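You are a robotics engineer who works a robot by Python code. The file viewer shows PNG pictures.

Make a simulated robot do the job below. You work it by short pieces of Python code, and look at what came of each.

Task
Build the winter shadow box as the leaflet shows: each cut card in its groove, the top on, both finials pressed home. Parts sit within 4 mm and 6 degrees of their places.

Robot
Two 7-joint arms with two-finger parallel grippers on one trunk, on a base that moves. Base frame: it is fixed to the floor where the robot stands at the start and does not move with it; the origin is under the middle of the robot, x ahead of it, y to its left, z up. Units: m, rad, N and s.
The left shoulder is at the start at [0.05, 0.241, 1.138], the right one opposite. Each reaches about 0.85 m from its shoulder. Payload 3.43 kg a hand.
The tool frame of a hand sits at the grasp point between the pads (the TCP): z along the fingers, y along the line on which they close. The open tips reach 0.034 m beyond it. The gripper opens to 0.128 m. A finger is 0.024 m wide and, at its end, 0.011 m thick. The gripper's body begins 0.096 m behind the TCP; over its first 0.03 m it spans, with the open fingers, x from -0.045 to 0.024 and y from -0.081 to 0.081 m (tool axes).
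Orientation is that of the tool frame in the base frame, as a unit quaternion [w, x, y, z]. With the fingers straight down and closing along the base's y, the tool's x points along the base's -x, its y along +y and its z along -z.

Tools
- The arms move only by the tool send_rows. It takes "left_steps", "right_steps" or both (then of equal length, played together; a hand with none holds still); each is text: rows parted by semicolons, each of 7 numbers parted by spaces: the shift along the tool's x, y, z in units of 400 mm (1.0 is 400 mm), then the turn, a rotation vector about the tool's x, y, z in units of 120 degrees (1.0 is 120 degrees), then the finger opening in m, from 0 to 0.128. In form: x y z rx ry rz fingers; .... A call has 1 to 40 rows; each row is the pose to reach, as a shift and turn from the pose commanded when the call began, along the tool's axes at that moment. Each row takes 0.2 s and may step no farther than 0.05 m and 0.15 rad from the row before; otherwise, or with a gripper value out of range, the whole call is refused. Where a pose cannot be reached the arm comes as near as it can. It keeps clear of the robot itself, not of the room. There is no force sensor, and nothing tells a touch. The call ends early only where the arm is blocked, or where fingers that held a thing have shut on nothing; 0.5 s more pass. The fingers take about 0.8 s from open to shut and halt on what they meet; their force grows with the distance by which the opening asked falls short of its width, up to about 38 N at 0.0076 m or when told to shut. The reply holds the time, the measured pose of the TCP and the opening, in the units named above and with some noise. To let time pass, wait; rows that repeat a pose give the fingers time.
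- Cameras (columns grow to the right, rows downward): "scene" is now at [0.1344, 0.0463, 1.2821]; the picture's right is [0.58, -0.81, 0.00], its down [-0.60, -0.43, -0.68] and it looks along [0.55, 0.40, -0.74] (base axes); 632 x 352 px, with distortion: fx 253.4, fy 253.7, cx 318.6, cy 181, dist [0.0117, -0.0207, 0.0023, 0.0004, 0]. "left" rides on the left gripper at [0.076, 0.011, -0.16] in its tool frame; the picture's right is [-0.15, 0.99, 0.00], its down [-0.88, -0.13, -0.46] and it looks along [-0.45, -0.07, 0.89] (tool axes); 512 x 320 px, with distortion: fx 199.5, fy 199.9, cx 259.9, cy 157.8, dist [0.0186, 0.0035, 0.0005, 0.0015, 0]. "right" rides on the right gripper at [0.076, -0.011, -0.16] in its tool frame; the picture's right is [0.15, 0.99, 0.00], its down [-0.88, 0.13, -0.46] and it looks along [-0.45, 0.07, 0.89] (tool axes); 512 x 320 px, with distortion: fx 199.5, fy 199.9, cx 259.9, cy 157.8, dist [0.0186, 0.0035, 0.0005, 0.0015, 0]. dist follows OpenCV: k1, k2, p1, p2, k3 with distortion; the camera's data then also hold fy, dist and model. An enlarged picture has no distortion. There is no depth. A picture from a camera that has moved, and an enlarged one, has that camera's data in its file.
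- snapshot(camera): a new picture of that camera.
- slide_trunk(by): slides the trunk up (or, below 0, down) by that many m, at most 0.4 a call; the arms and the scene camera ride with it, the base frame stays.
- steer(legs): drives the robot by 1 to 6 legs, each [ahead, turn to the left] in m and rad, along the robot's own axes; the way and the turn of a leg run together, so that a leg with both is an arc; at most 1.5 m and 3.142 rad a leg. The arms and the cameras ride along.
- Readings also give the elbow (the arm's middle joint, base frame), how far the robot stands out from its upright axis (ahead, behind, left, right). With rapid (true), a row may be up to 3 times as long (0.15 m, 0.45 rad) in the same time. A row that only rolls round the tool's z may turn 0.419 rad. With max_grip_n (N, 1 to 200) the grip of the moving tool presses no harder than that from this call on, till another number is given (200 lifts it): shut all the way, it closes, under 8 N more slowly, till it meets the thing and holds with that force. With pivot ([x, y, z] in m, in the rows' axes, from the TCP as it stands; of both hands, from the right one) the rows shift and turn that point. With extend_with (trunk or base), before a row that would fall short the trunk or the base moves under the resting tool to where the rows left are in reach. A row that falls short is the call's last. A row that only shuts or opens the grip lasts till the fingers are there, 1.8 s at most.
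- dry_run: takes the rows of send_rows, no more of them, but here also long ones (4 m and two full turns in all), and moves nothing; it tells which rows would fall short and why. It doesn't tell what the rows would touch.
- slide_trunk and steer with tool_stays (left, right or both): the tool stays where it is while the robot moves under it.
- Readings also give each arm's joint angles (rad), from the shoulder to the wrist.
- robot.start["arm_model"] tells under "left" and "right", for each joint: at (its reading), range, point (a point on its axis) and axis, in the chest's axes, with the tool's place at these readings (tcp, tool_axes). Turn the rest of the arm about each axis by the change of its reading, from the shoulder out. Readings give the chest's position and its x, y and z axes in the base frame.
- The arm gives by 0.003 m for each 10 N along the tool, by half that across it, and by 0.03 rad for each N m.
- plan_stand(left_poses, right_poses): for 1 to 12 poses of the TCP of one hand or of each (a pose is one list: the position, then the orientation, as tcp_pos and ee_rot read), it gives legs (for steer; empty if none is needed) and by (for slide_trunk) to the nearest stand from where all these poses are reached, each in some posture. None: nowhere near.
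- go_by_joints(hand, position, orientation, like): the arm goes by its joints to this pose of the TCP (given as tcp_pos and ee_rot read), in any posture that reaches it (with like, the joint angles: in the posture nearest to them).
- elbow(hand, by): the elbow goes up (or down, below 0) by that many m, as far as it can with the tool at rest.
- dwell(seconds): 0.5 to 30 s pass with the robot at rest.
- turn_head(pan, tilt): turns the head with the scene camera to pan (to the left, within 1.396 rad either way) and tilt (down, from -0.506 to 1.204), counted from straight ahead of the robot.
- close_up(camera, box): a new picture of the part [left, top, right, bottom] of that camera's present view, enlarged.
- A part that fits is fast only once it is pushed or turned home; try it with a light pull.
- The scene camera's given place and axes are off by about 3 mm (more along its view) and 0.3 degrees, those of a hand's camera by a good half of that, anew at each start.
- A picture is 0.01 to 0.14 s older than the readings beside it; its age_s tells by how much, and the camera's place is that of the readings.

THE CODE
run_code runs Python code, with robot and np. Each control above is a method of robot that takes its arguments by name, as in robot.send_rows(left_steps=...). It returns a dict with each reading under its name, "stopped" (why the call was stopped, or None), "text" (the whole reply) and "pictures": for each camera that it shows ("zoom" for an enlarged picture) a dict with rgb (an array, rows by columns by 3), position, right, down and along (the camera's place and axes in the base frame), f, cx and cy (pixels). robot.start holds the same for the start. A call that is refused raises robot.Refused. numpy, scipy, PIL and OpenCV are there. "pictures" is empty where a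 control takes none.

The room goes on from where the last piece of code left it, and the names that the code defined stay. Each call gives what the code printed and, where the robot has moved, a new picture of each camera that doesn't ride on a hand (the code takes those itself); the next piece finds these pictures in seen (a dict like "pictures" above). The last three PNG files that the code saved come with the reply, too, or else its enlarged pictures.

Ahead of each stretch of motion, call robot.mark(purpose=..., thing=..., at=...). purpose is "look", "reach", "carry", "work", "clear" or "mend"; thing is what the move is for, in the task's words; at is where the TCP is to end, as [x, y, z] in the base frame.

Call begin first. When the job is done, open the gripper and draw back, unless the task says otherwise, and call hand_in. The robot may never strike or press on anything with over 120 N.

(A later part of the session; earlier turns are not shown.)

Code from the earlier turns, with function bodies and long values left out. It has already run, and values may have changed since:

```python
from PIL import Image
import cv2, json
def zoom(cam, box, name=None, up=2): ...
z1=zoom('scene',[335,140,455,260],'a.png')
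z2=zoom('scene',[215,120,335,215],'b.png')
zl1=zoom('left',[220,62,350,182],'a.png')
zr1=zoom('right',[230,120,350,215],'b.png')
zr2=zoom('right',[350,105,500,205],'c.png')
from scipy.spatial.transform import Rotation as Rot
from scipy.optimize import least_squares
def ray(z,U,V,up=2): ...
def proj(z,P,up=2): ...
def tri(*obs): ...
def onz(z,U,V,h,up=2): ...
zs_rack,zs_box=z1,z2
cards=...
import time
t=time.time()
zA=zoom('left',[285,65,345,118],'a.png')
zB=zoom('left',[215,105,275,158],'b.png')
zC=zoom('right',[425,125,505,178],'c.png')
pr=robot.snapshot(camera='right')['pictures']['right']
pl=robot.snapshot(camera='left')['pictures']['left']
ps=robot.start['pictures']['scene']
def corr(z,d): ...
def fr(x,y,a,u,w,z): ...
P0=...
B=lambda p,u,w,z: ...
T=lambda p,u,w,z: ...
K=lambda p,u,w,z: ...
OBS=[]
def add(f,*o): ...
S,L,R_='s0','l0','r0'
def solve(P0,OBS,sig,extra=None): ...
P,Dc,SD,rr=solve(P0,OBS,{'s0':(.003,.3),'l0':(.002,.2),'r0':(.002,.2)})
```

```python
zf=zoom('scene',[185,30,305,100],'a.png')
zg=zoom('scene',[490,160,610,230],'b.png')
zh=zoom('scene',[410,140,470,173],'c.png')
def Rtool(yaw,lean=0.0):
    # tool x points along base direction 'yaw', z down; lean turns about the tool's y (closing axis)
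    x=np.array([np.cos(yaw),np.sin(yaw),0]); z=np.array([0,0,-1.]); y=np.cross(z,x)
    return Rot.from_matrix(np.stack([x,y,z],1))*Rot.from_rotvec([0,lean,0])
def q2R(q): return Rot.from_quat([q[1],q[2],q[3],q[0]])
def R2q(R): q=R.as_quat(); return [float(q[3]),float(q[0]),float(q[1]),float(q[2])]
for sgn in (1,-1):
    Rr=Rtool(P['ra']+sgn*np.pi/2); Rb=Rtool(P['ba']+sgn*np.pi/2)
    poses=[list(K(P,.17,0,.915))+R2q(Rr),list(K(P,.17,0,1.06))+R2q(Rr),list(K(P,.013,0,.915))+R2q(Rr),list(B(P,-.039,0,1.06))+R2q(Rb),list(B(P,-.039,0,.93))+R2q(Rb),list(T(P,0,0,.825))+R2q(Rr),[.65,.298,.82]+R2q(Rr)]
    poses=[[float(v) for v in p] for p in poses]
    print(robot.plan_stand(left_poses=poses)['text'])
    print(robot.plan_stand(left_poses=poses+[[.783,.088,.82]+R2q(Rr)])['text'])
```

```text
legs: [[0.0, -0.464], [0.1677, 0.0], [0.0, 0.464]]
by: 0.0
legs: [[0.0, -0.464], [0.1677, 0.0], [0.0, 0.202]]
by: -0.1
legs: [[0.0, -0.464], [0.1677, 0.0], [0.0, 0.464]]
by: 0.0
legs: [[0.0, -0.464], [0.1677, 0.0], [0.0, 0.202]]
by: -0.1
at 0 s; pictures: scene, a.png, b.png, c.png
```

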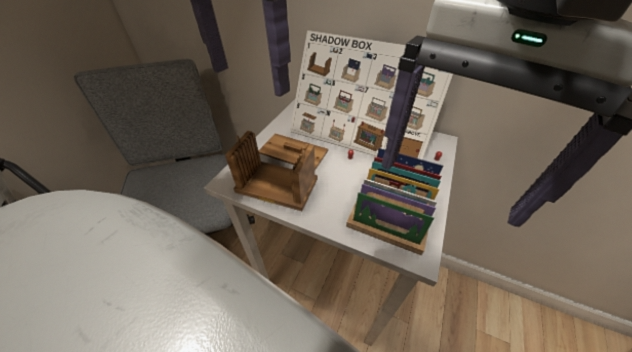

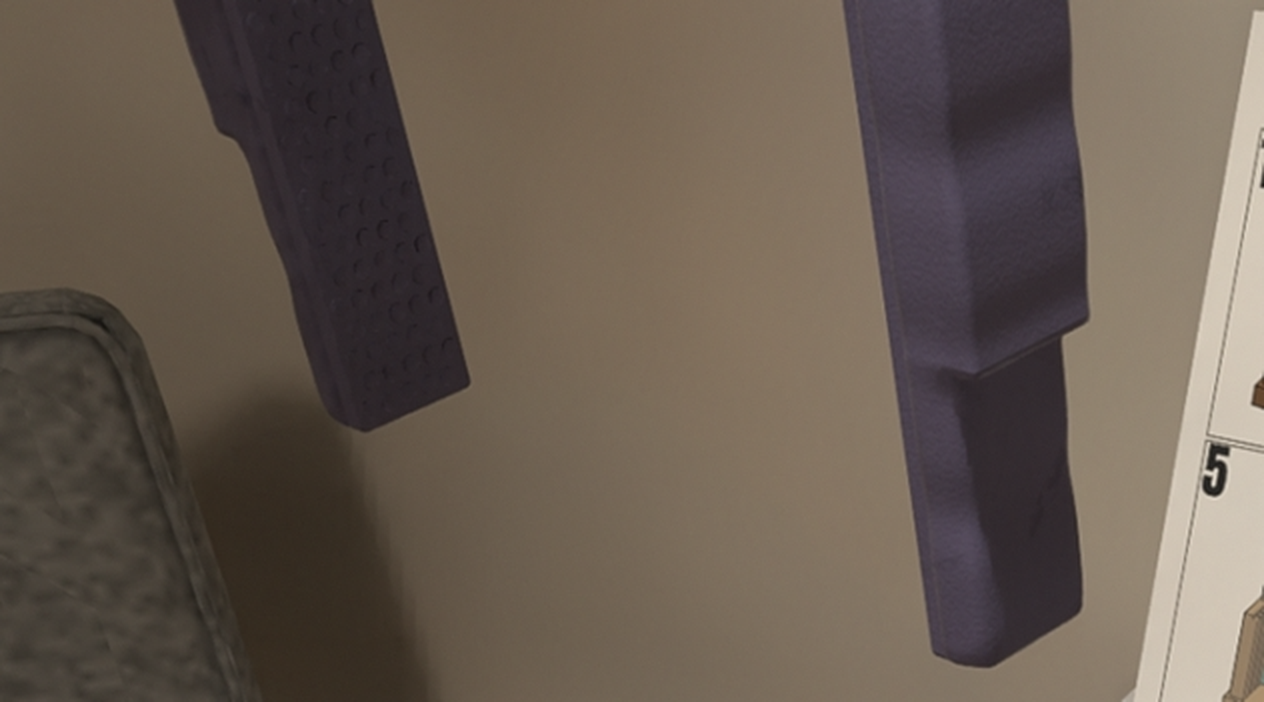

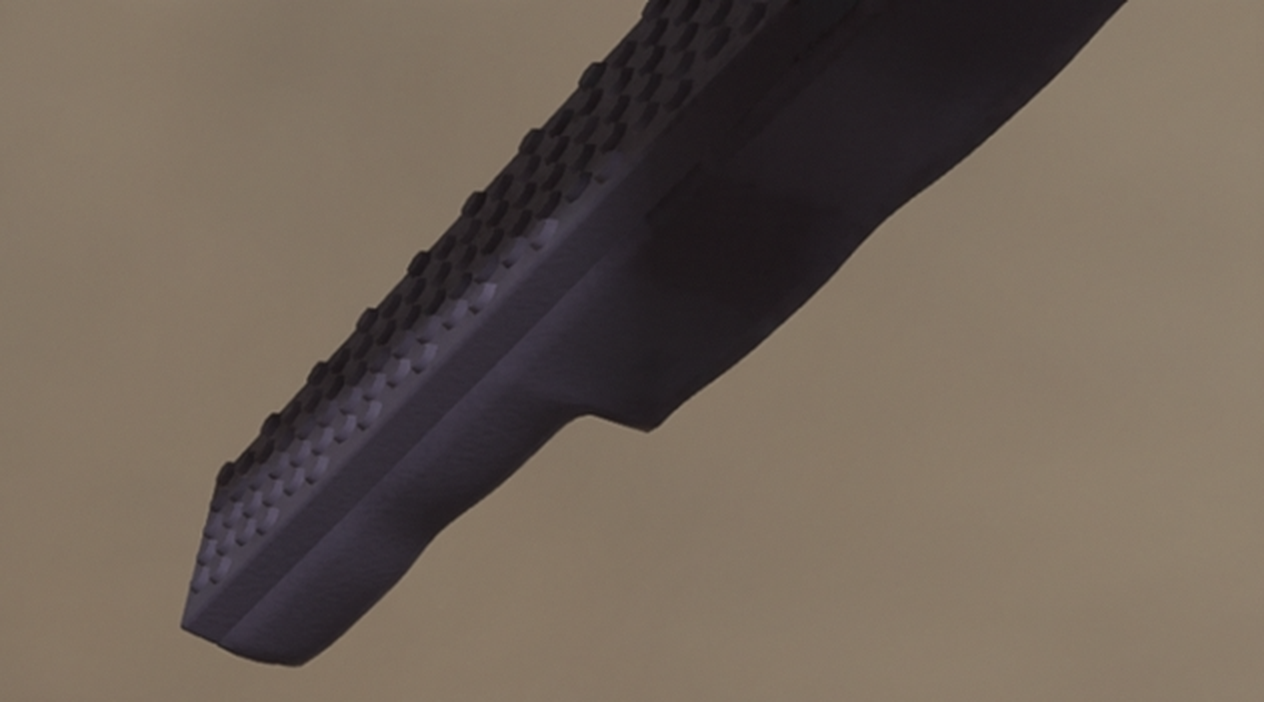

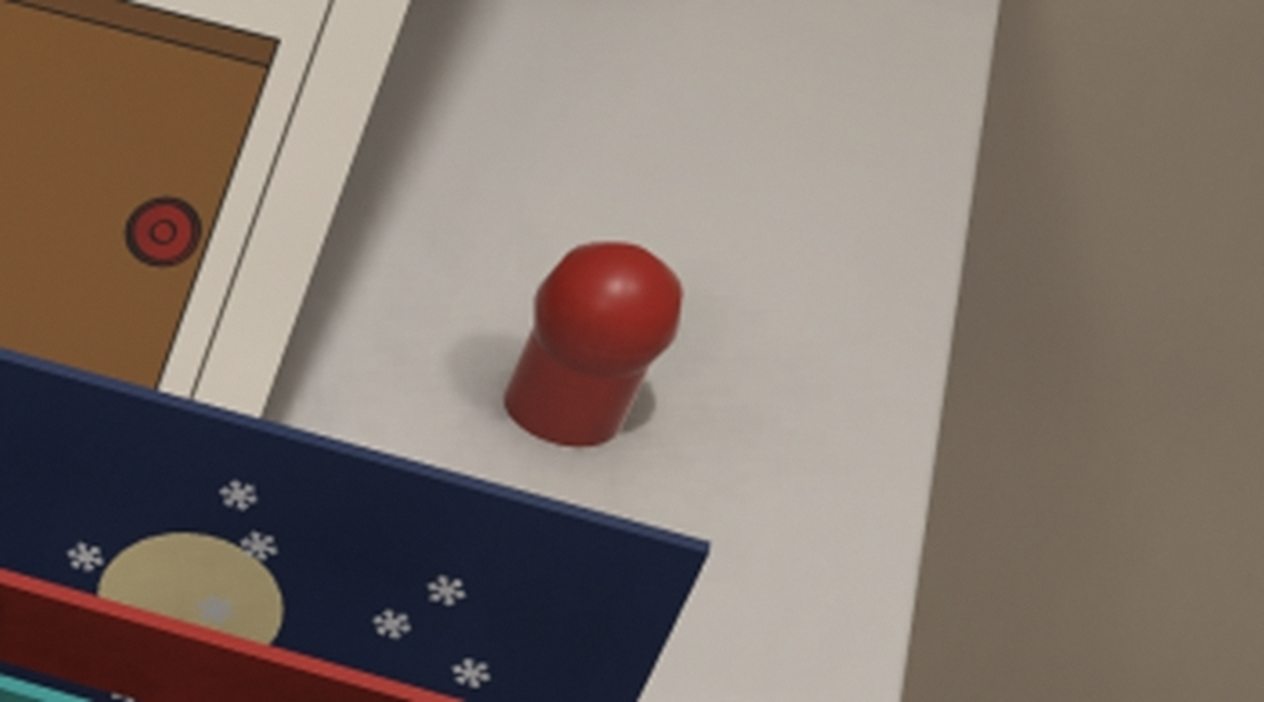

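```python
zL=zoom('scene',[285,20,455,170],'a.png')
zLc=corr(zL,Dc['s0']); zhc=corr(zh,Dc['s0']); zbc=corr(zs_box,Dc['s0']); zrc=corr(zs_rack,Dc['s0'])
z0=P['z0']
a=onz(zbc,747,88,z0+.001); b=onz(zbc,1260,231,z0+.001); print(a,b,np.arctan2(-(a-b)[0],(a-b)[1]))
ya=np.arctan2(-(a-b)[0],(a-b)[1]); uu=np.array([np.cos(ya),np.sin(ya),0]); ww=np.array([-np.sin(ya),np.cos(ya),0])
def onpl(z,U,V,p0,n,up=2):
    p,d=ray(z,U,V,up); return p+d*((p0-p)@n)/(d@n)
tl=onpl(zLc,338,54,a,ww); print('top left',tl,(tl-a)@uu,(tl-a)[2])
n=np.cross(ww,tl-a); n/=np.linalg.norm(n)
for uv in [(410,0),(263,415)]:
    e=onpl(zhc,*uv,a,n); print('right edge',e,e@uu,e@ww)
print('bl',a@uu,a@ww)
f2=onz(zhc,563,412,z0); print('f2',f2,f2@uu,f2@ww); print(onpl(zhc,609,306,f2,uu),onpl(zhc,620,242,f2,uu), 146/2/zh['f']*((f2+[0,0,.02]-zh['position'])@zh['along']))
f1=onz(zbc,1190,277,z0); print('f1',f1,f1@uu,f1@ww)
psc=corr(ps,Dc['s0'])
for uv in [(205,188),(436,282),(458,137)]: t_=onz(psc,*uv,z0,1); print('table',t_,t_@uu,t_@ww)
print(tri((pr,220,9,1),(pl,118,38,1)),tri((pr,298,22,1),(pl,188,26,1)))
Image.fromarray(pl['rgb']).resize((1024,640),Image.LANCZOS).save('b.png')
Image.fromarray(pr['rgb']).resize((1024,640),Image.LANCZOS).save('c.png')
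```

```text
[0.6392 0.5214 0.7837] [0.6868 0.2862 0.7837] 0.19957186929335885
top left [0.781 0.55  1.045] 0.1446099233071121 0.2613270911935013
right edge [0.7606 0.1208 0.8552] 0.769469939166572 -0.032386507854581026
right edge [0.7337 0.1153 0.8054] 0.7419533178401696 -0.032439597730822424
bl 0.7299076012615717 0.3842974311005384
f2 [0.7871 0.0849 0.7827] 0.7882860982735918 -0.07284956220709238
[0.787  0.0851 0.8021] [0.7866 0.0872 0.8128] 0.01986480431367079
f1 [0.6466 0.2956 0.7827] 0.6923844636535638 0.1615025965302422
table [0.3181 0.5467 0.7827] 0.42011402474460835 0.4727523699806464
table [ 0.4279 -0.0307  0.7827] 0.4133424866337313 -0.11492904468623126
table [0.9342 0.064  0.7827] 0.9283285089297029 -0.12251553989466395
(array([ 0.1868, -0.1263,  0.4456]), array([1.5928, 1.5928])) (array([0.1859, 0.1364, 0.4544]), array([2.6535, 2.6535]))
at 0 s; pictures: a.png, b.png, c.png
```

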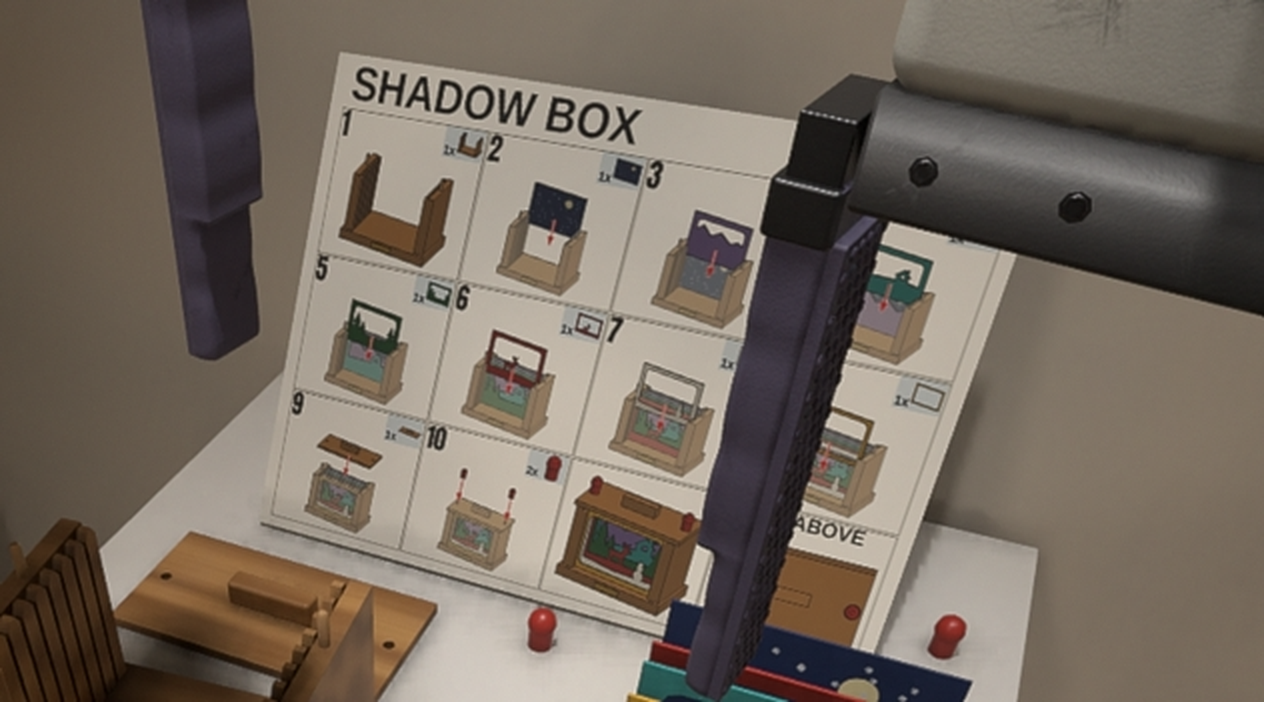

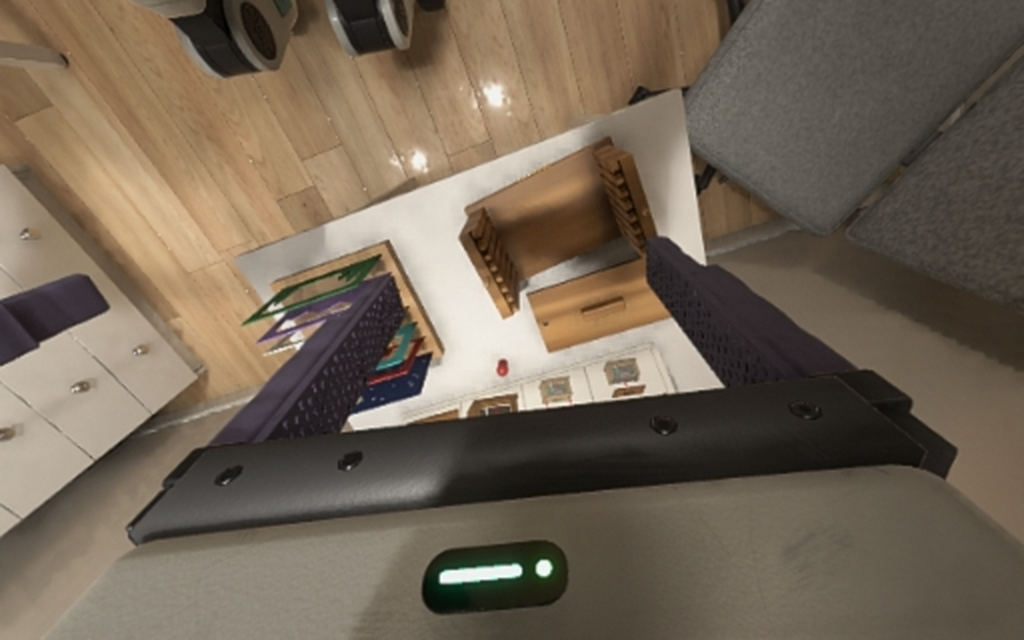

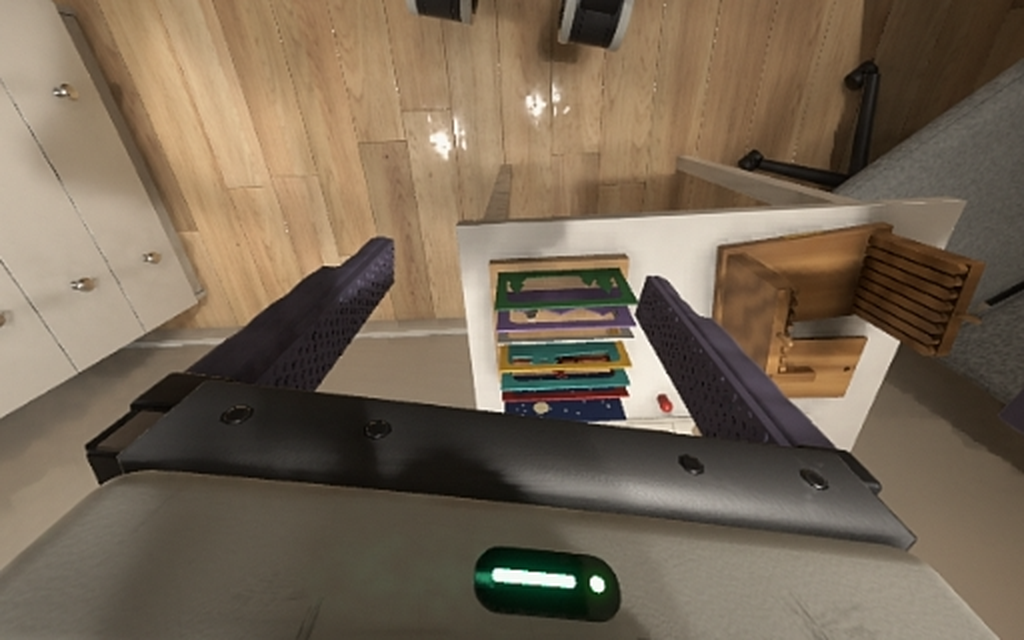

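```python
robot.mark(purpose='reach',thing='night-sky cut card',at=[0.498,0.361,1.134])
r=robot.steer(legs=[[0.11,0.0]])
print(r['text']); last=r
print({k:(v['position'],v['along']) for k,v in r['pictures'].items()})
l1=robot.snapshot(camera='left'); print(l1.keys()); print(l1['text'])
pl1=l1['pictures']['left']
Image.fromarray(pl1['rgb']).resize((1024,640),Image.LANCZOS).save('a.png')
```

```text
time: 1.5
left_tcp_pos: [0.4982, 0.3624, 1.1333]
left_ee_rot: [-0.001, 0.0, 1.0, 0.0]
left_grip_width: 0.1281
left_joint angles: [-0.232, 2.244, 0.532, 1.728, 2.253, -1.662, 0.452]
left_elbow: [0.2242, 0.4753, 1.3334]
right_tcp_pos: [0.481, 0.0356, 1.1038]
right_ee_rot: [0.001, 0.0, 1.0, 0.001]
right_grip_width: 0.1278
right_joint angles: [1.897, 0.084, -1.288, 1.524, -1.244, 1.88, -1.604]
right_elbow: [0.4532, -0.2499, 1.2444]
trunk travel left (down, up): [-0.309, 0.092]
robot x, y, heading: [0.1125, 0.0006, -0.004]
stands out: [0.433, 0.28, 0.551, 0.307]
chest position: [0.1092, -0.0001, 1.1371]
chest axes: [[1.0, 0.0, -0.0004], [0.0, 1.0, 0.0], [0.0004, 0.0, 1.0]]
head pan, tilt: [0.623, 0.827]
{}
dict_keys(['stopped', 'text', 'taken', 'pictures'])
taken
at 1 s; pictures: scene, a.png
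```

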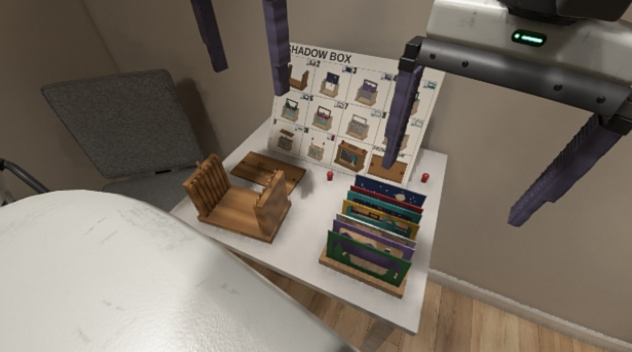

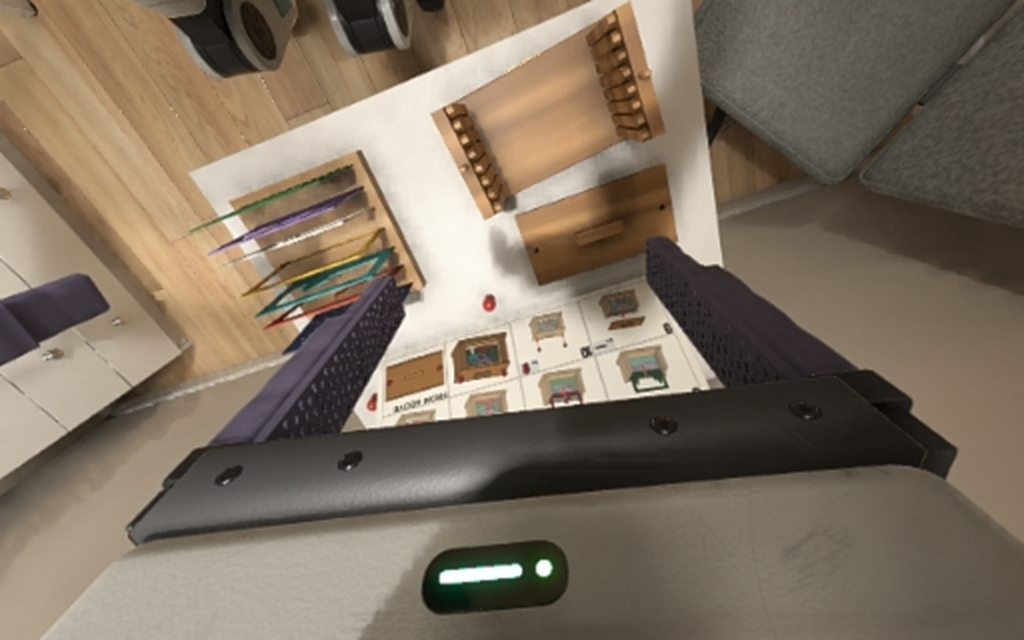

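```python
l1a=zoom('left',[210,0,340,115],'a.png')
l1b=zoom('left',[235,78,345,160],'b.png')
r1a=zoom('right',[235,75,375,215],'c.png')
```

```text
at 1 s; pictures: a.png, b.png, c.png
```

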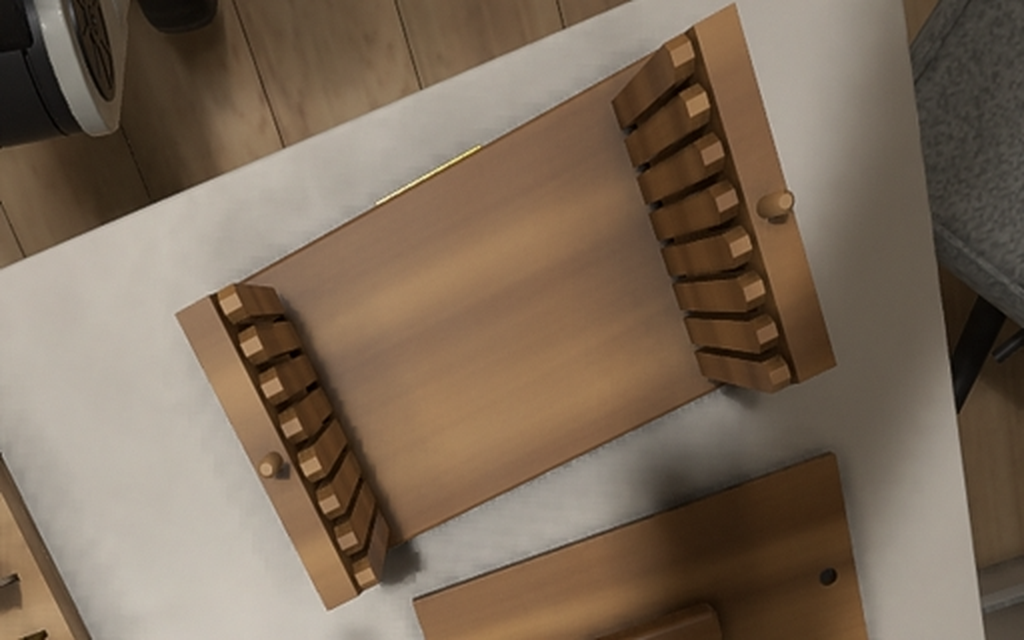

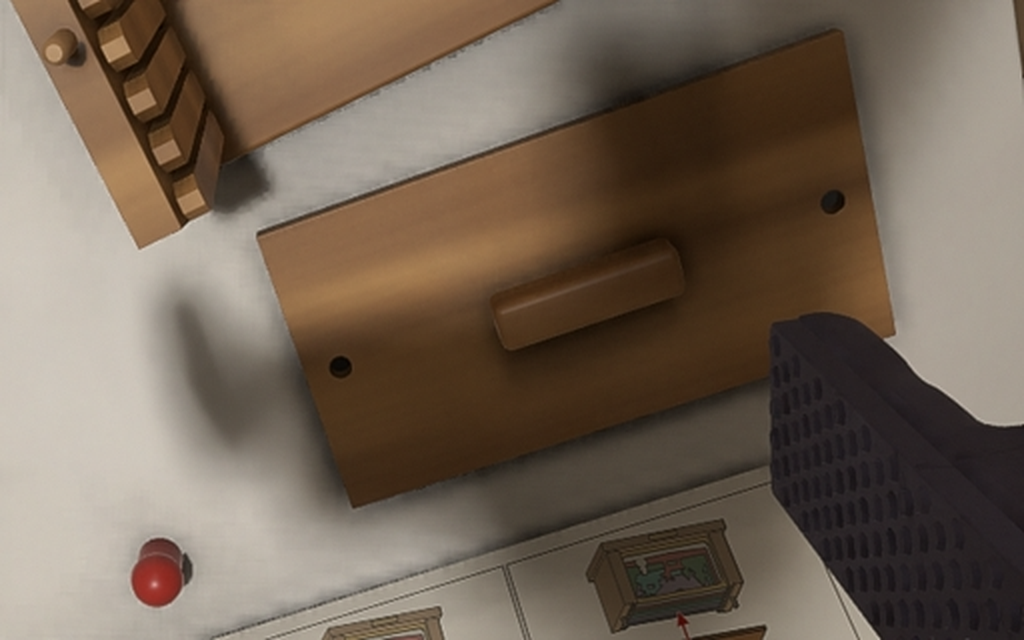

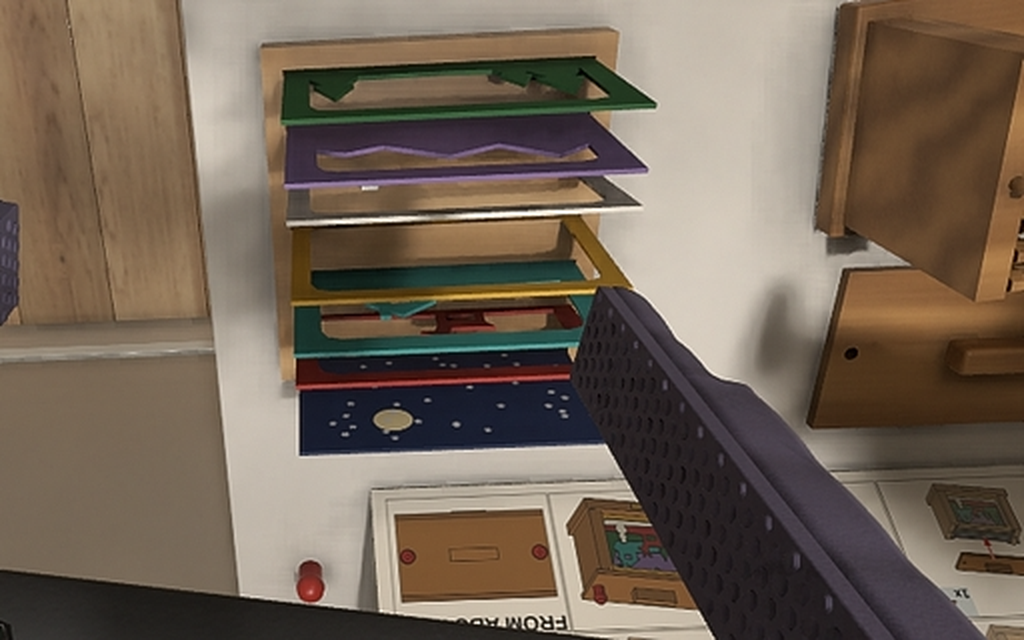

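```python
s1a=zoom('scene',[175,145,340,250],'a.png')
s1b=zoom('scene',[310,165,440,300],'b.png')
r1b=zoom('right',[245,82,345,165],'c.png')
```

```text
at 1 s; pictures: a.png, b.png, c.png
```

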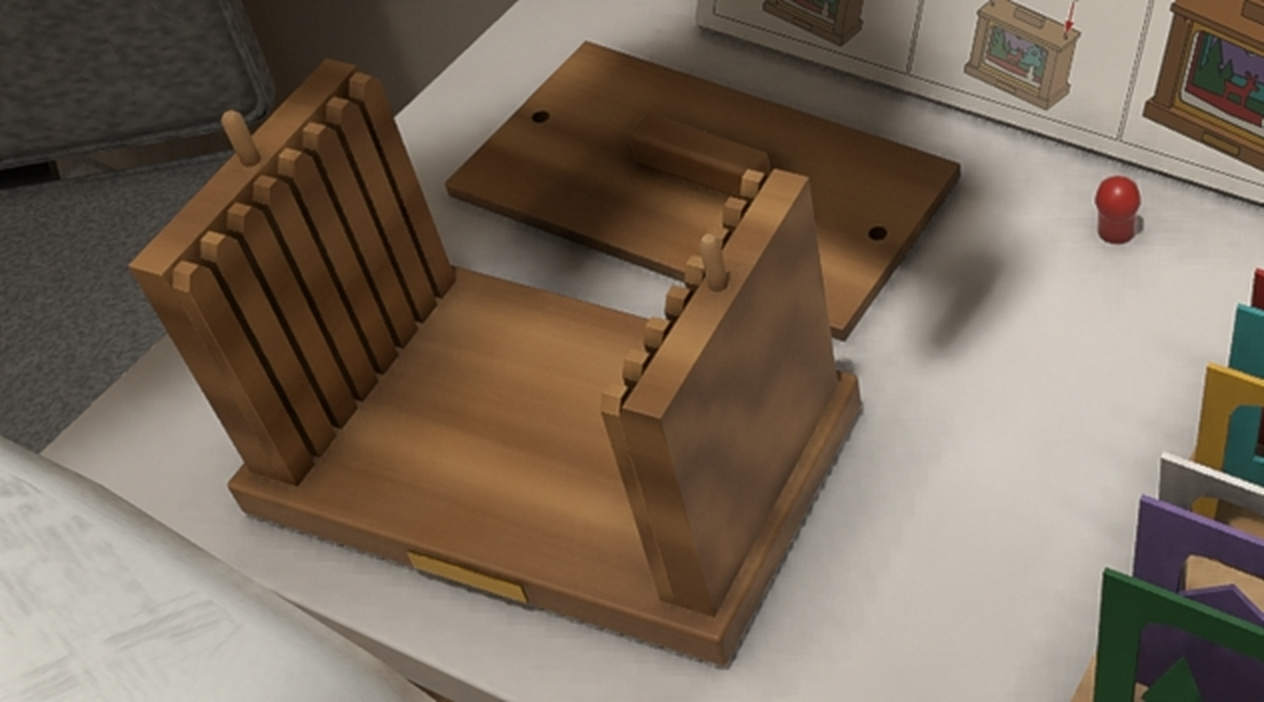

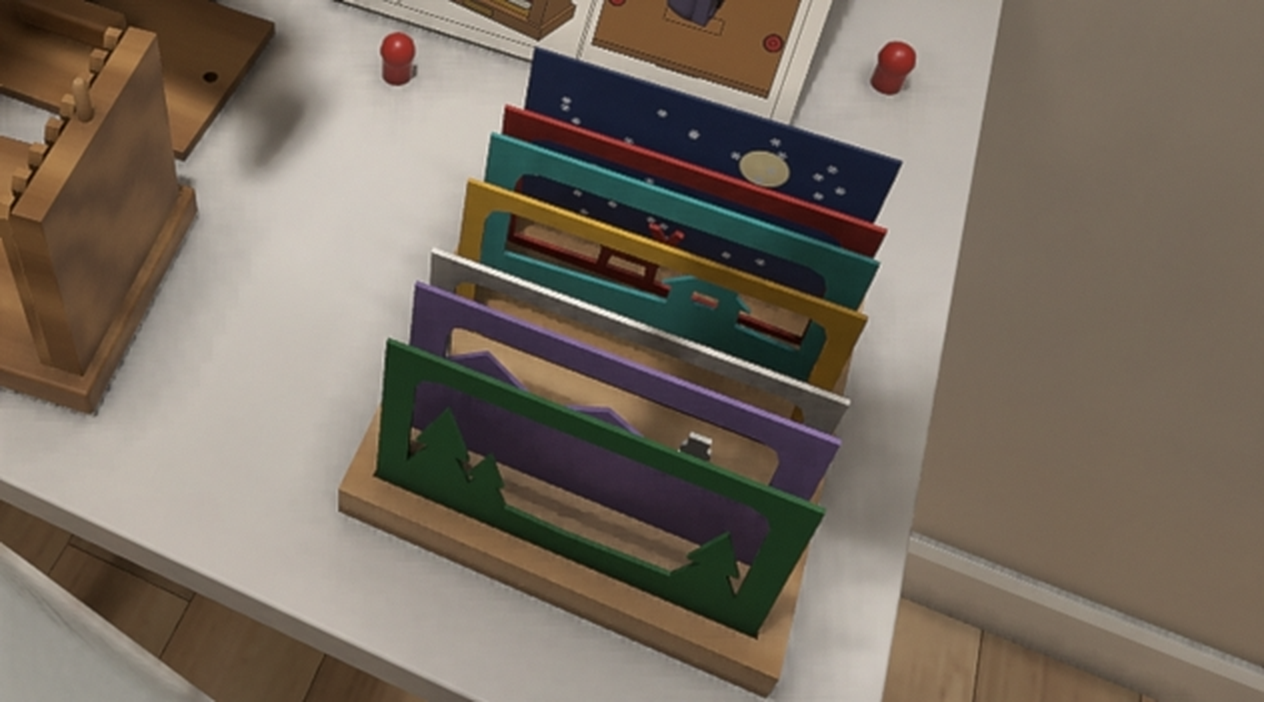

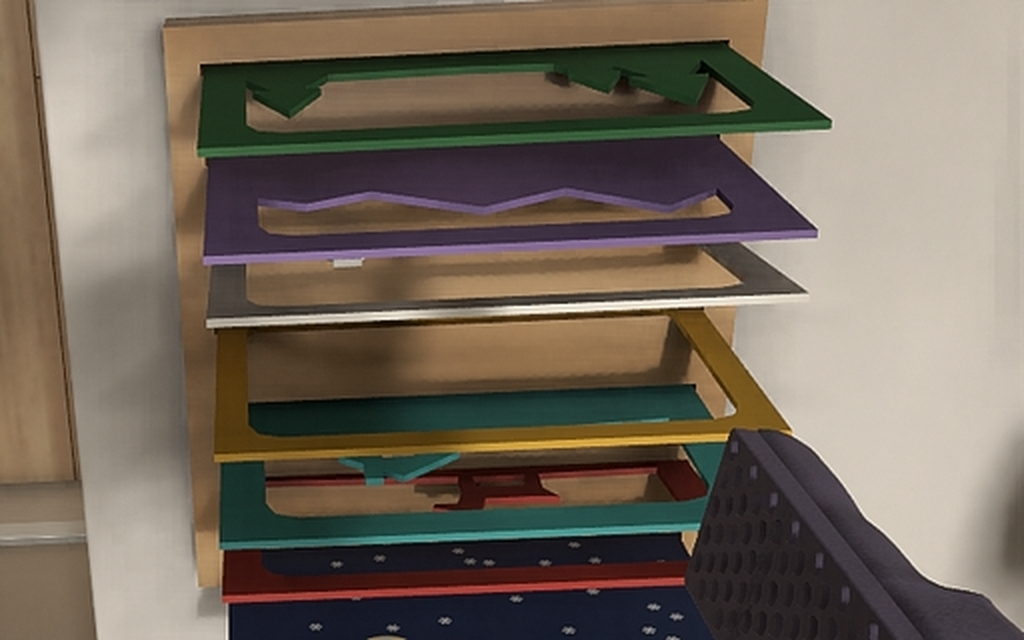

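```python
S,L,R_='s1','l1','r1'
fpR=lambda p:B(p,0,-p['pw'],p['pz']); fpL=lambda p:B(p,0,p['pw'],p['pz'])
def wc(su,sw,k='W',z='zt'): return lambda p:B(p,su*p['D'],sw*p[k],p[z])
def tc(su,sw): return lambda p:T(p,su*p['TD'],sw*p['TW'],p['tz'])
def th(sw): return lambda p:T(p,0,sw*p['pw'],p['tz'])
def cc(k,sw): return lambda p:K(p,p['u_'+k],p['w_'+k]+sw*p['cw'],p['cz'])
add(fpR,(S,s1a,709,238),(L,l1a,267,469),(L,l1b,55,53))
add(fpL,(S,s1a,231,115),(L,l1a,786,200))
add(wc(-1,-1),(S,s1a,662,418),(L,l1a,176,314))
add(wc(1,-1),(S,s1a,808,177),(L,l1a,329,611),(L,l1b,140,250))
add(wc(-1,1),(S,s1a,130,266),(L,l1a,735,3))
add(wc(1,1),(S,s1a,326,58),(L,l1a,836,365))
add(wc(-1,-1,'Wi'),(S,s1a,621,407),(L,l1a,208,296))
add(wc(1,-1,'Wi'),(S,s1a,774,169),(L,l1a,358,594))
add(wc(-1,1,'Wi'),(S,s1a,162,276),(L,l1a,692,27))
add(wc(1,1,'Wi'),(S,s1a,355,66),(L,l1a,798,383))
add(wc(-1,-1,'W','zb'),(S,s1a,714,615))
add(wc(-1,1,'Wr','zb'),(S,s1a,297,485),(L,l1a,611,102))
add(lambda p:B(p,-p['BD'],-p['BW'],p['z0']),(S,s1a,727,667))
add(th(-1),(S,s1a,878,233),(L,l1b,341,367),(R_,r1a,851,353))
add(th(1),(S,s1a,540,117),(L,l1b,833,202))
add(tc(1,-1),(S,s1a,961,163),(L,l1b,354,508),(R_,r1a,809,428))
add(tc(1,1),(S,s1a,586,41),(L,l1b,896,335))
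add(tc(-1,1),(S,s1a,445,185),(L,l1b,843,30))
add(tc(-1,-1),(S,s1a,845,331),(L,l1b,257,236))
add(lambda p:np.array([p['f1x'],p['f1y'],p['fz']]),(S,s1a,1118,198),(L,l1b,157,580))
P0.update(f2x=.787,f2y=.085)
add(lambda p:np.array([p['f2x'],p['f2y'],p['fz']]),(S,s1b,896,58),('s0',zh,609,307),(R_,r1a,310.5,587))
c1={'green':((388,339),(825,509),(831,124),(197,154)),'purple':((416,282),(841,439),(817,234),(203,261)),'white':((433,249),(851,401),(808,297),(207,323)),
'yellow':((469,179),(867,315),None,(214,458)),'teal':((492,133),(880,262),None,(219,546)),'red':((506,105),(887,229),None,(222,599)),'navy':((535,46),(902,161),None,None)}
for k,(a,b,c,d) in c1.items():
    add(cc(k,1),(S,s1b,*a)); add(cc(k,-1),(S,s1b,*b))
    if c: add(cc(k,1),(R_,r1b,*c))
    if d: add(cc(k,-1),(R_,r1b,*d))
add(cc('navy',-1),(R_,r1a,300,454))
add(lambda p:K(p,0,p['RW'],p['rz']),(S,s1b,339,487),(R_,r1a,619,32))
add(lambda p:K(p,0,-p['RW'],p['rz']),(S,s1b,780,681),(R_,r1b,163,27))
add(lambda p:K(p,0,p['RW'],p['z0']),(S,s1b,339,511))
add(lambda p:K(p,0,-p['RW'],p['z0']),(S,s1b,769,697))
OBS=[o for i,o in enumerate(OBS) if i not in (11,16,23,27,29,31)]
def corr2(z,m,d=np.zeros(6)):
    A=np.stack([z['right'],z['down'],z['along']],1)
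    return corr(z,np.r_[A@m[:3]+d[:3],A@m[3:]+d[3:]])
MS={'s':((.003,.003,.005),.3),'l':((.0018,.0018,.003),.18),'r':((.0018,.0018,.003),.18)}
def solve(P0,OBS,pri={}):
    names=list(P0); views=sorted({o[1] for o in OBS}); cams=list(MS)+views
    def un(x): return dict(zip(names,x)),{c:x[len(names)+6*i:len(names)+6*i+6] for i,c in enumerate(cams)}
    def res(x):
        p,d=un(x); r=[]; ch={}
        for f,c,z,U,V in OBS:
            if id(z) not in ch: ch[id(z)]=corr2(z,d[c[0]],d[c])
            r+=list((proj(ch[id(z)],f(p))[0]-[U,V])/1.2)
        for c in MS: r+=list(d[c][:3]/MS[c][0])+list(d[c][3:]/np.radians(MS[c][1]))
        for c in views: r+=list(d[c][:3]/(.00001 if c.endswith('T') else .0008))+list(d[c][3:]/(.00001 if c.endswith('T') else .0008))
        for k in names: r.append((p[k]-P0[k])/pri.get(k,0.001 if k.startswith('w_') else 1))
        return np.array(r)
    s=least_squares(res,np.r_[[P0[k] for k in names],np.zeros(6*len(cams))],x_scale=0.001,max_nfev=15)
    p,d=un(s.x); sd=np.sqrt(np.diag(np.linalg.inv(s.jac.T@s.jac)))
    return p,d,dict(zip(names,sd)),s.fun[:2*len(OBS)].reshape(-1,2)*1.2
def report():
    for k in P: print(k,round(P[k],4),round(SD[k],4),end=' | ')
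    print(); print(Dc); print(np.sqrt((rr**2).mean())); print([(i,OBS[i][1],OBS[i][3:],rr[i].round(1)) for i in range(len(OBS)) if np.abs(rr[i]).max()>2.5])
P,Dc,SD,rr=solve(P0,OBS); report()
```

```text
bx 0.435 0.0016 | by 0.397 0.0017 | ba 0.2958 0.002 | zt 0.9058 0.0025 | zb 0.7992 0.0029 | z0 0.7809 0.0029 | D 0.0502 0.0002 | W 0.0896 0.0004 | Wi 0.0776 0.0004 | pw 0.0828 0.0004 | pz 0.9256 0.0024 | BD 0.0572 0.0004 | BW 0.0945 0.0005 | tx 0.5696 0.002 | ty 0.4523 0.002 | ta 0.1902 0.0022 | tz 0.7862 0.003 | TD 0.0502 0.0003 | TW 0.0948 0.0005 | rx 0.451 0.0016 | ry 0.0966 0.0014 | ra 0.193 0.0021 | rz 0.7992 0.0029 | RW 0.0859 0.0004 | cw 0.0749 0.0004 | cz 0.8895 0.0025 | gb 0.0119 0.0003 | f1x 0.6485 0.0022 | f1y 0.2973 0.0016 | fz 0.7983 0.003 | Wr 0.0702 0.0004 | pit 0.0129 0.0001 | rt 0.0022 0.0001 | u_green 0.0178 0.0003 | w_green 0.0002 0.0002 | u_purple 0.0438 0.0004 | w_purple 0.0002 0.0002 | u_white 0.0597 0.0005 | w_white 0.0001 0.0002 | u_yellow 0.0962 0.0006 | w_yellow 0.0001 0.0002 | u_teal 0.1217 0.0007 | w_teal 0.0001 0.0002 | u_red 0.138 0.0008 | w_red -0.0 0.0002 | u_navy 0.1741 0.001 | w_navy -0.0001 0.0002 | f2x 0.7917 0.0029 | f2y 0.0858 0.0017 | 
{'s': array([ 0.0023,  0.0002, -0.0057,  0.0065, -0.001 ,  0.0011]), 'l': array([ 0.0001, -0.0003,  0.0005,  0.0017, -0.0003,  0.001 ]), 'r': array([ 0.0009,  0.0001,  0.0007,  0.0001,  0.0015, -0.0015]), 'l0': array([ 0.0002,  0.0003,  0.0001, -0.0002, -0.0001,  0.0001]), 'l1': array([-0.0002, -0.0003, -0.0002,  0.0002,  0.0002, -0.0001]), 'r0': array([-0.0003,  0.0006, -0.0008,  0.0001,  0.0004, -0.0001]), 'r1': array([ 0.0003, -0.0005,  0.0008, -0.    , -0.0004,  0.0002]), 's0': array([ 0.0001, -0.    ,  0.0002, -0.0001,  0.    ,  0.0002]), 's1': array([-0.0001, -0.0002, -0.0001,  0.0003, -0.0001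, -0.0002])}
0.8819026636630025
[]
at 1 s; pictures: none, as the robot has not moved
```

```python
cmd={'left':[np.array([0.4979,0.3617,1.1337]),q2R(last['left_ee_rot']),0.128],'right':[np.array([0.481,0.0357,1.1042]),q2R(last['right_ee_rot']),0.128]}
def W(p,R=None,g=None,v=0.22,r=0.0): return dict(p=np.array(p,float),R=R,g=g,v=v,r=r)
def plan(hand,wps,n=None,acc=0.45,wmax=0.66):
    p0,R0,g0=cmd[hand]
    X=[np.r_[p0,0,0,0,g0]]
    for w in wps:
        rv=(R0.inv()*w['R']).as_rotvec() if w['R'] is not None else X[-1][3:6]
        X.append(np.r_[w['p'],rv,w['g'] if w['g'] is not None else X[-1][6]])
    pts=[X[0]];vs=[]
    for i,w in enumerate(wps):
        a,b=X[i],X[i+1]
        if i+1<len(wps) and w['r']>0:
            c=X[i+2]; la=np.linalg.norm((b-pts[-1])[:3]); lc=np.linalg.norm((c-b)[:3])
            e=b+(pts[-1]-b)*min(1,w['r']/la); f=b+(c-b)*min(0.5 if wps[i+1]['r']>0 else 1,w['r']/lc)
        else: e=b; f=None
        s=pts[-1]
        for t in np.linspace(0,1,61)[1:]: pts.append(s+(e-s)*t); vs.append(w['v'])
        if f is not None:
            for t in np.linspace(0,1,41)[1:]: pts.append((1-t)**2*e+2*t*(1-t)*b+t*t*f); vs.append(w['v']*(1-t)+wps[i+1]['v']*t)
    pts=np.array(pts); d=np.diff(pts,axis=0); vs=np.array(vs)
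    ds=np.maximum(np.maximum(np.linalg.norm(d[:,:3],axis=1),np.linalg.norm(d[:,3:6],axis=1)*0.22/wmax),1e-9)
    v=np.r_[0,np.minimum(vs[:-1],vs[1:]),0]
    for i in range(1,len(v)): v[i]=min(v[i],np.sqrt(v[i-1]**2+2*acc*ds[i-1]))
    for i in range(len(v)-2,-1,-1): v[i]=min(v[i],np.sqrt(v[i+1]**2+2*acc*ds[i]))
    t=np.r_[0,np.cumsum(2*ds/(v[:-1]+v[1:]))]
    n=n or max(1,int(np.ceil(t[-1]/0.2)))
    tt=np.linspace(0,t[-1],n+1)[1:]
    Y=np.stack([np.interp(tt,t,pts[:,k]) for k in range(7)],1)
    rows='; '.join(' '.join('%.6f'%x for x in np.r_[R0.inv().apply(y[:3]-p0)/0.4,y[3:6]/np.radians(120),np.clip(y[6],0,.128)]) for y in Y)
    return rows,[Y[-1,:3].copy(),R0*Rot.from_rotvec(Y[-1,3:6]),float(Y[-1,6])],n
LOG=[]
def status(r):
    e=np.array(r['left_tcp_pos'])-cmd['left'][0]; er=(q2R(r['left_ee_rot'])*cmd['left'][1].inv()).as_rotvec()
    LOG.append((cmd['left'][0].copy(),e,er))
    print('t',r['time'],'stopped',r['stopped'],'tcp',r['left_tcp_pos'],'err mm',(e*1000).round(1),'rot mrad',(er*1000).round(1),'grip',r['left_grip_width'],'\n  q',r['left_joint angles'],'elbow',r['left_elbow'],'chest',r['chest position'],r['trunk travel left (down, up)'])
def go(wps,right=None,**kw):
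    global last
    rows,end,n=plan('left',wps); a=dict(left_steps=rows)
    if right: rr_,endr,_=plan('right',right,n=n); a['right_steps']=rr_
    r=robot.send_rows(**a,**kw); cmd['left']=end
    if right: cmd['right']=endr
    last=r; status(r)
    if r['stopped']: print(r['text']); raise RuntimeError('stopped')
    return r
def grip(g,**kw):
    global last
    r=robot.send_rows(left_steps='0 0 0 0 0 0 %.4f'%g,**kw); cmd['left'][2]=g; last=r; status(r); return r
def mark(purpose,thing,at): robot.mark(purpose=purpose,thing=thing,at=[round(float(x),4) for x in at])
slot={k:0.0129+0.026*i for i,k in enumerate(cards)}
Rr=Rtool(P['ra']+np.pi/2); Rb=Rtool(P['ba']+np.pi/2)
wl=[W(K(P,slot['navy'],0,1.03),Rr,0.032,r=0.08),W(K(P,slot['navy'],0,0.943))]
wr=[W([0.42,-0.27,1.10])]
rows,end,n=plan('left',wl); print(n,plan('right',wr)[2])
print(robot.dry_run(left_steps=rows,right_steps=plan('right',wr,n=n)[0])['text'])
```

```text
14 10
left hand would fall short: row 11, 12, 13, 14 (row 11: joint 1, 2 at its end (1 is at the shoulder); short by 0.025 m and 0.087 rad; another posture of the arm reaches the last pose; with extend_with the robot looks for a place from which the rows are in reach)
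at 1 s; pictures: scene
```

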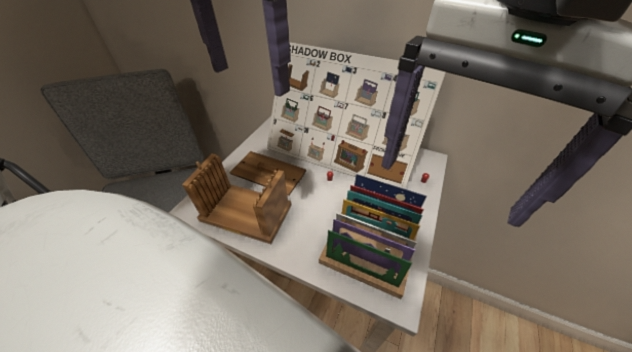

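```python
am=robot.start['arm_model']['left']; AT=np.array(am['at']); RG=np.array(am['range']); PT=np.array(am['point']); AX=np.array(am['axis']); AX/=np.linalg.norm(AX,axis=1)[:,None]
chest=np.array([0.1095,0,1.138])
def fk(q):
    R=np.eye(3); t=np.zeros(3); pts=[]
    for i in range(7):
        pts.append(R@PT[i]+t+chest)
        Ri=Rot.from_rotvec(AX[i]*(q[i]-AT[i])).as_matrix(); t=t+R@(PT[i]-Ri@PT[i]); R=R@Ri
    return R@np.array(am['tcp'])+t+chest, Rot.from_matrix(R@np.array(am['tool_axes']).T), np.array(pts)
def ik(p,R,q0,ez=None):
    def f(q):
        a,b,pts=fk(q); return np.r_[(a-p)*10,(b*R.inv()).as_rotvec()*3,(q-q0)*0.003,[] if ez is None else [(pts[3,2]-ez)*1.0]]
    s=least_squares(f,np.clip(q0,RG[:,0]+.01,RG[:,1]-.01),bounds=(RG[:,0],RG[:,1]))
    return s.x,np.linalg.norm(s.fun[:6]),fk(s.x)[2][3],np.minimum(s.x-RG[:,0],RG[:,1]-s.x).min()
Rf=Rtool(P['ra']+np.pi); Rf2=Rtool(P['ra']+np.pi,-np.radians(27)); print(Rf2.apply([0,0,1]))
tests={'navy':(K(P,.169,0,.914),Rr),'navy up':(K(P,.169,0,1.04),Rr),'green':(K(P,.013,0,.914),Rr),'green up':(K(P,.013,0,1.04),Rr),'back up':(B(P,.039,0,1.07),Rb),'back':(B(P,.039,0,.938),Rb),'front up':(B(P,-.039,0,1.07),Rb),'front':(B(P,-.039,0,.938),Rb),'top':(T(P,0,0,.822),Rr),'f1':(np.array([.648,.297,.82]),Rf),'f2':(np.array([.78,.084,.82]),Rf2),'pegL':(B(P,0,.083,.97),Rf),'pegR':(B(P,-.01,-.083,.97),Rf2)}
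for q0 in ([2.0,0.6,-1.6,1.6,1.5,-1.7,-0.5],[2.0,0.6,-1.6,1.6,-1.5,1.7,2.5],[2.0,0.6,1.6,1.6,1.5,1.7,0]):
  print(q0)
  for k,(p,R) in tests.items():
    q,e,el,m=ik(p,R,np.array(q0),1.25); print(' ',k,q.round(2),round(e,3),el.round(2),round(m,2))
```

```text
[ 0.4456  0.0871 -0.891 ]
[2.0, 0.6, -1.6, 1.6, 1.5, -1.7, -0.5]
  navy [ 2.    0.39 -2.17  1.51  2.02 -1.2  -0.46] 0.0 [0.43 0.34 1.25] 0.4
  navy up [ 1.98  0.45 -1.75  1.41  1.93 -1.63 -0.44] 0.0 [0.42 0.36 1.25] 0.37
  green [ 2.01  0.52 -2.    2.11  1.81 -1.22  0.09] 0.0 [0.41 0.38 1.25] 0.4
  green up [ 2.    0.58 -1.57  2.    1.99 -1.63  0.06] 0.0 [0.41 0.39 1.25] 0.38
  back up [ 2.89  1.23 -2.57  1.88  1.99 -1.75 -0.79] 0.001 [0.2  0.53 1.24] 0.0
  back [ 2.6   1.4  -2.57  2.02  1.71 -1.53 -0.73] 0.011 [0.21 0.54 1.18] 0.0
  front up [ 2.97  1.47 -2.39  2.15  1.99 -1.99 -0.56] 0.013 [0.18 0.55 1.18] 0.0
  front [ 0.29  1.96 -0.35  2.32  1.83 -1.3  -0.69] 0.0 [0.15 0.53 1.25] 0.2
  top [ 2.07  1.05 -2.57  1.53  1.88 -1.05 -1.11] 0.002 [0.31 0.5  1.2 ] 0.0
  f1 [ 1.96  0.54 -2.57  1.37  2.17 -0.94  0.65] 0.002 [0.42 0.39 1.22] 0.0
  f2 [ 1.8  -0.07 -2.57  1.    1.91 -0.71  1.22] 0.007 [0.46 0.21 1.19] 0.0
  pegL [ 0.5   1.99 -0.54  2.05  1.9  -1.4   0.43] 0.0 [0.12 0.53 1.25] 0.46
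  pegR [ 2.76  1.4  -2.57  2.51  1.41 -1.41  1.25] 0.236 [0.2  0.55 1.19] 0.0
[2.0, 0.6, -1.6, 1.6, -1.5, 1.7, 2.5]
  navy [ 2.    0.39 -2.17  1.51 -1.12  1.2   2.68] 0.0 [0.43 0.34 1.25] 0.32
  navy up [ 1.98  0.45 -1.75  1.41 -1.21  1.63  2.7 ] 0.0 [0.42 0.36 1.25] 0.3
  green [ 2.39  0.26 -2.41  2.1  -0.96  0.81  3.  ] 0.019 [0.38 0.31 1.35] 0.0
  green up [ 2.4   0.5  -2.03  2.   -0.9   1.32  3.  ] 0.018 [0.36 0.37 1.34] 0.0
  back up [ 2.89  1.23 -2.57  1.88 -1.15  1.75  2.35] 0.001 [0.2  0.53 1.24] 0.0
  back [ 2.6   1.4  -2.57  2.02 -1.43  1.53  2.41] 0.011 [0.21 0.54 1.18] 0.0
  front up [ 2.97  1.47 -2.39  2.15 -1.15  1.99  2.58] 0.013 [0.18 0.55 1.18] 0.0
  front [ 0.29  1.96 -0.35  2.32 -1.31  1.3   2.46] 0.0 [0.15 0.53 1.25] 0.19
  top [ 2.07  1.05 -2.57  1.53 -1.27  1.05  2.04] 0.002 [0.31 0.5  1.2 ] 0.0
  f1 [ 1.42  0.2  -2.57  0.03 -0.48  1.57  3.  ] 1.038 [0.46 0.29 1.08] 0.0
  f2 [ 1.37 -0.09 -2.57  0.03 -0.35  0.94  3.  ] 1.494 [0.46 0.2  1.06] 0.0
  pegL [-0.04  2.57 -0.6   2.   -0.55  0.85  3.  ] 0.164 [0.19 0.42 1.39] 0.0
  pegR [ 0.05  2.57 -0.61  2.5  -0.49  0.04  3.  ] 0.886 [0.16 0.42 1.39] 0.0
[2.0, 0.6, 1.6, 1.6, 1.5, 1.7, 0]
  navy [ 2.01 -0.4   2.57  1.03  0.8   1.35  1.5 ] 0.845 [0.43 0.13 1.25] 0.0
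  navy up [ 2.23 -0.4   2.57  0.95  0.73  1.6   1.58] 0.719 [0.4  0.13 1.3 ] 0.0
  green [ 2.37 -0.4   2.57  2.05  1.14  1.14  0.65] 1.739 [0.37 0.13 1.33] 0.0
  green up [ 2.67 -0.4   2.57  1.85  0.81  1.43  1.01] 1.693 [0.31 0.13 1.39] 0.0
  back up [ 2.42 -0.4   1.98  1.87  0.83  1.37  0.64] 0.021 [0.36 0.14 1.35] 0.0
  back [ 2.13 -0.4   2.04  2.02  1.18  1.17  0.45] 0.008 [0.41 0.14 1.28] 0.0
  front up [ 1.67 -0.4   1.04  2.13  1.16  2.01  0.02] 0.133 [0.45 0.14 1.18] 0.0
  front [ 2.35 -0.4   2.17  2.31  1.12  0.97  0.32] 0.016 [0.37 0.14 1.34] 0.0
  top [1.99 0.   2.42 1.53 0.95 0.84 0.67] 0.0 [0.45 0.25 1.25] 0.15
  f1 [ 1.96 -0.28  2.57  1.37  0.87  0.89  2.7 ] 0.001 [0.44 0.17 1.24] 0.0
  f2 [ 1.71 -0.4   2.57  0.8   0.94  0.66  3.  ] 0.767 [0.45 0.13 1.16] 0.0
  pegL [ 1.95 -0.26  1.68  2.05  1.24  1.4   1.59] 0.0 [0.44 0.18 1.25] 0.14
  pegR [ 2.79 -0.4   2.57  2.51  1.53  0.61  1.6 ] 0.26 [0.27 0.13 1.4 ] 0.0
at 1 s; pictures: none, as the robot has not moved
```

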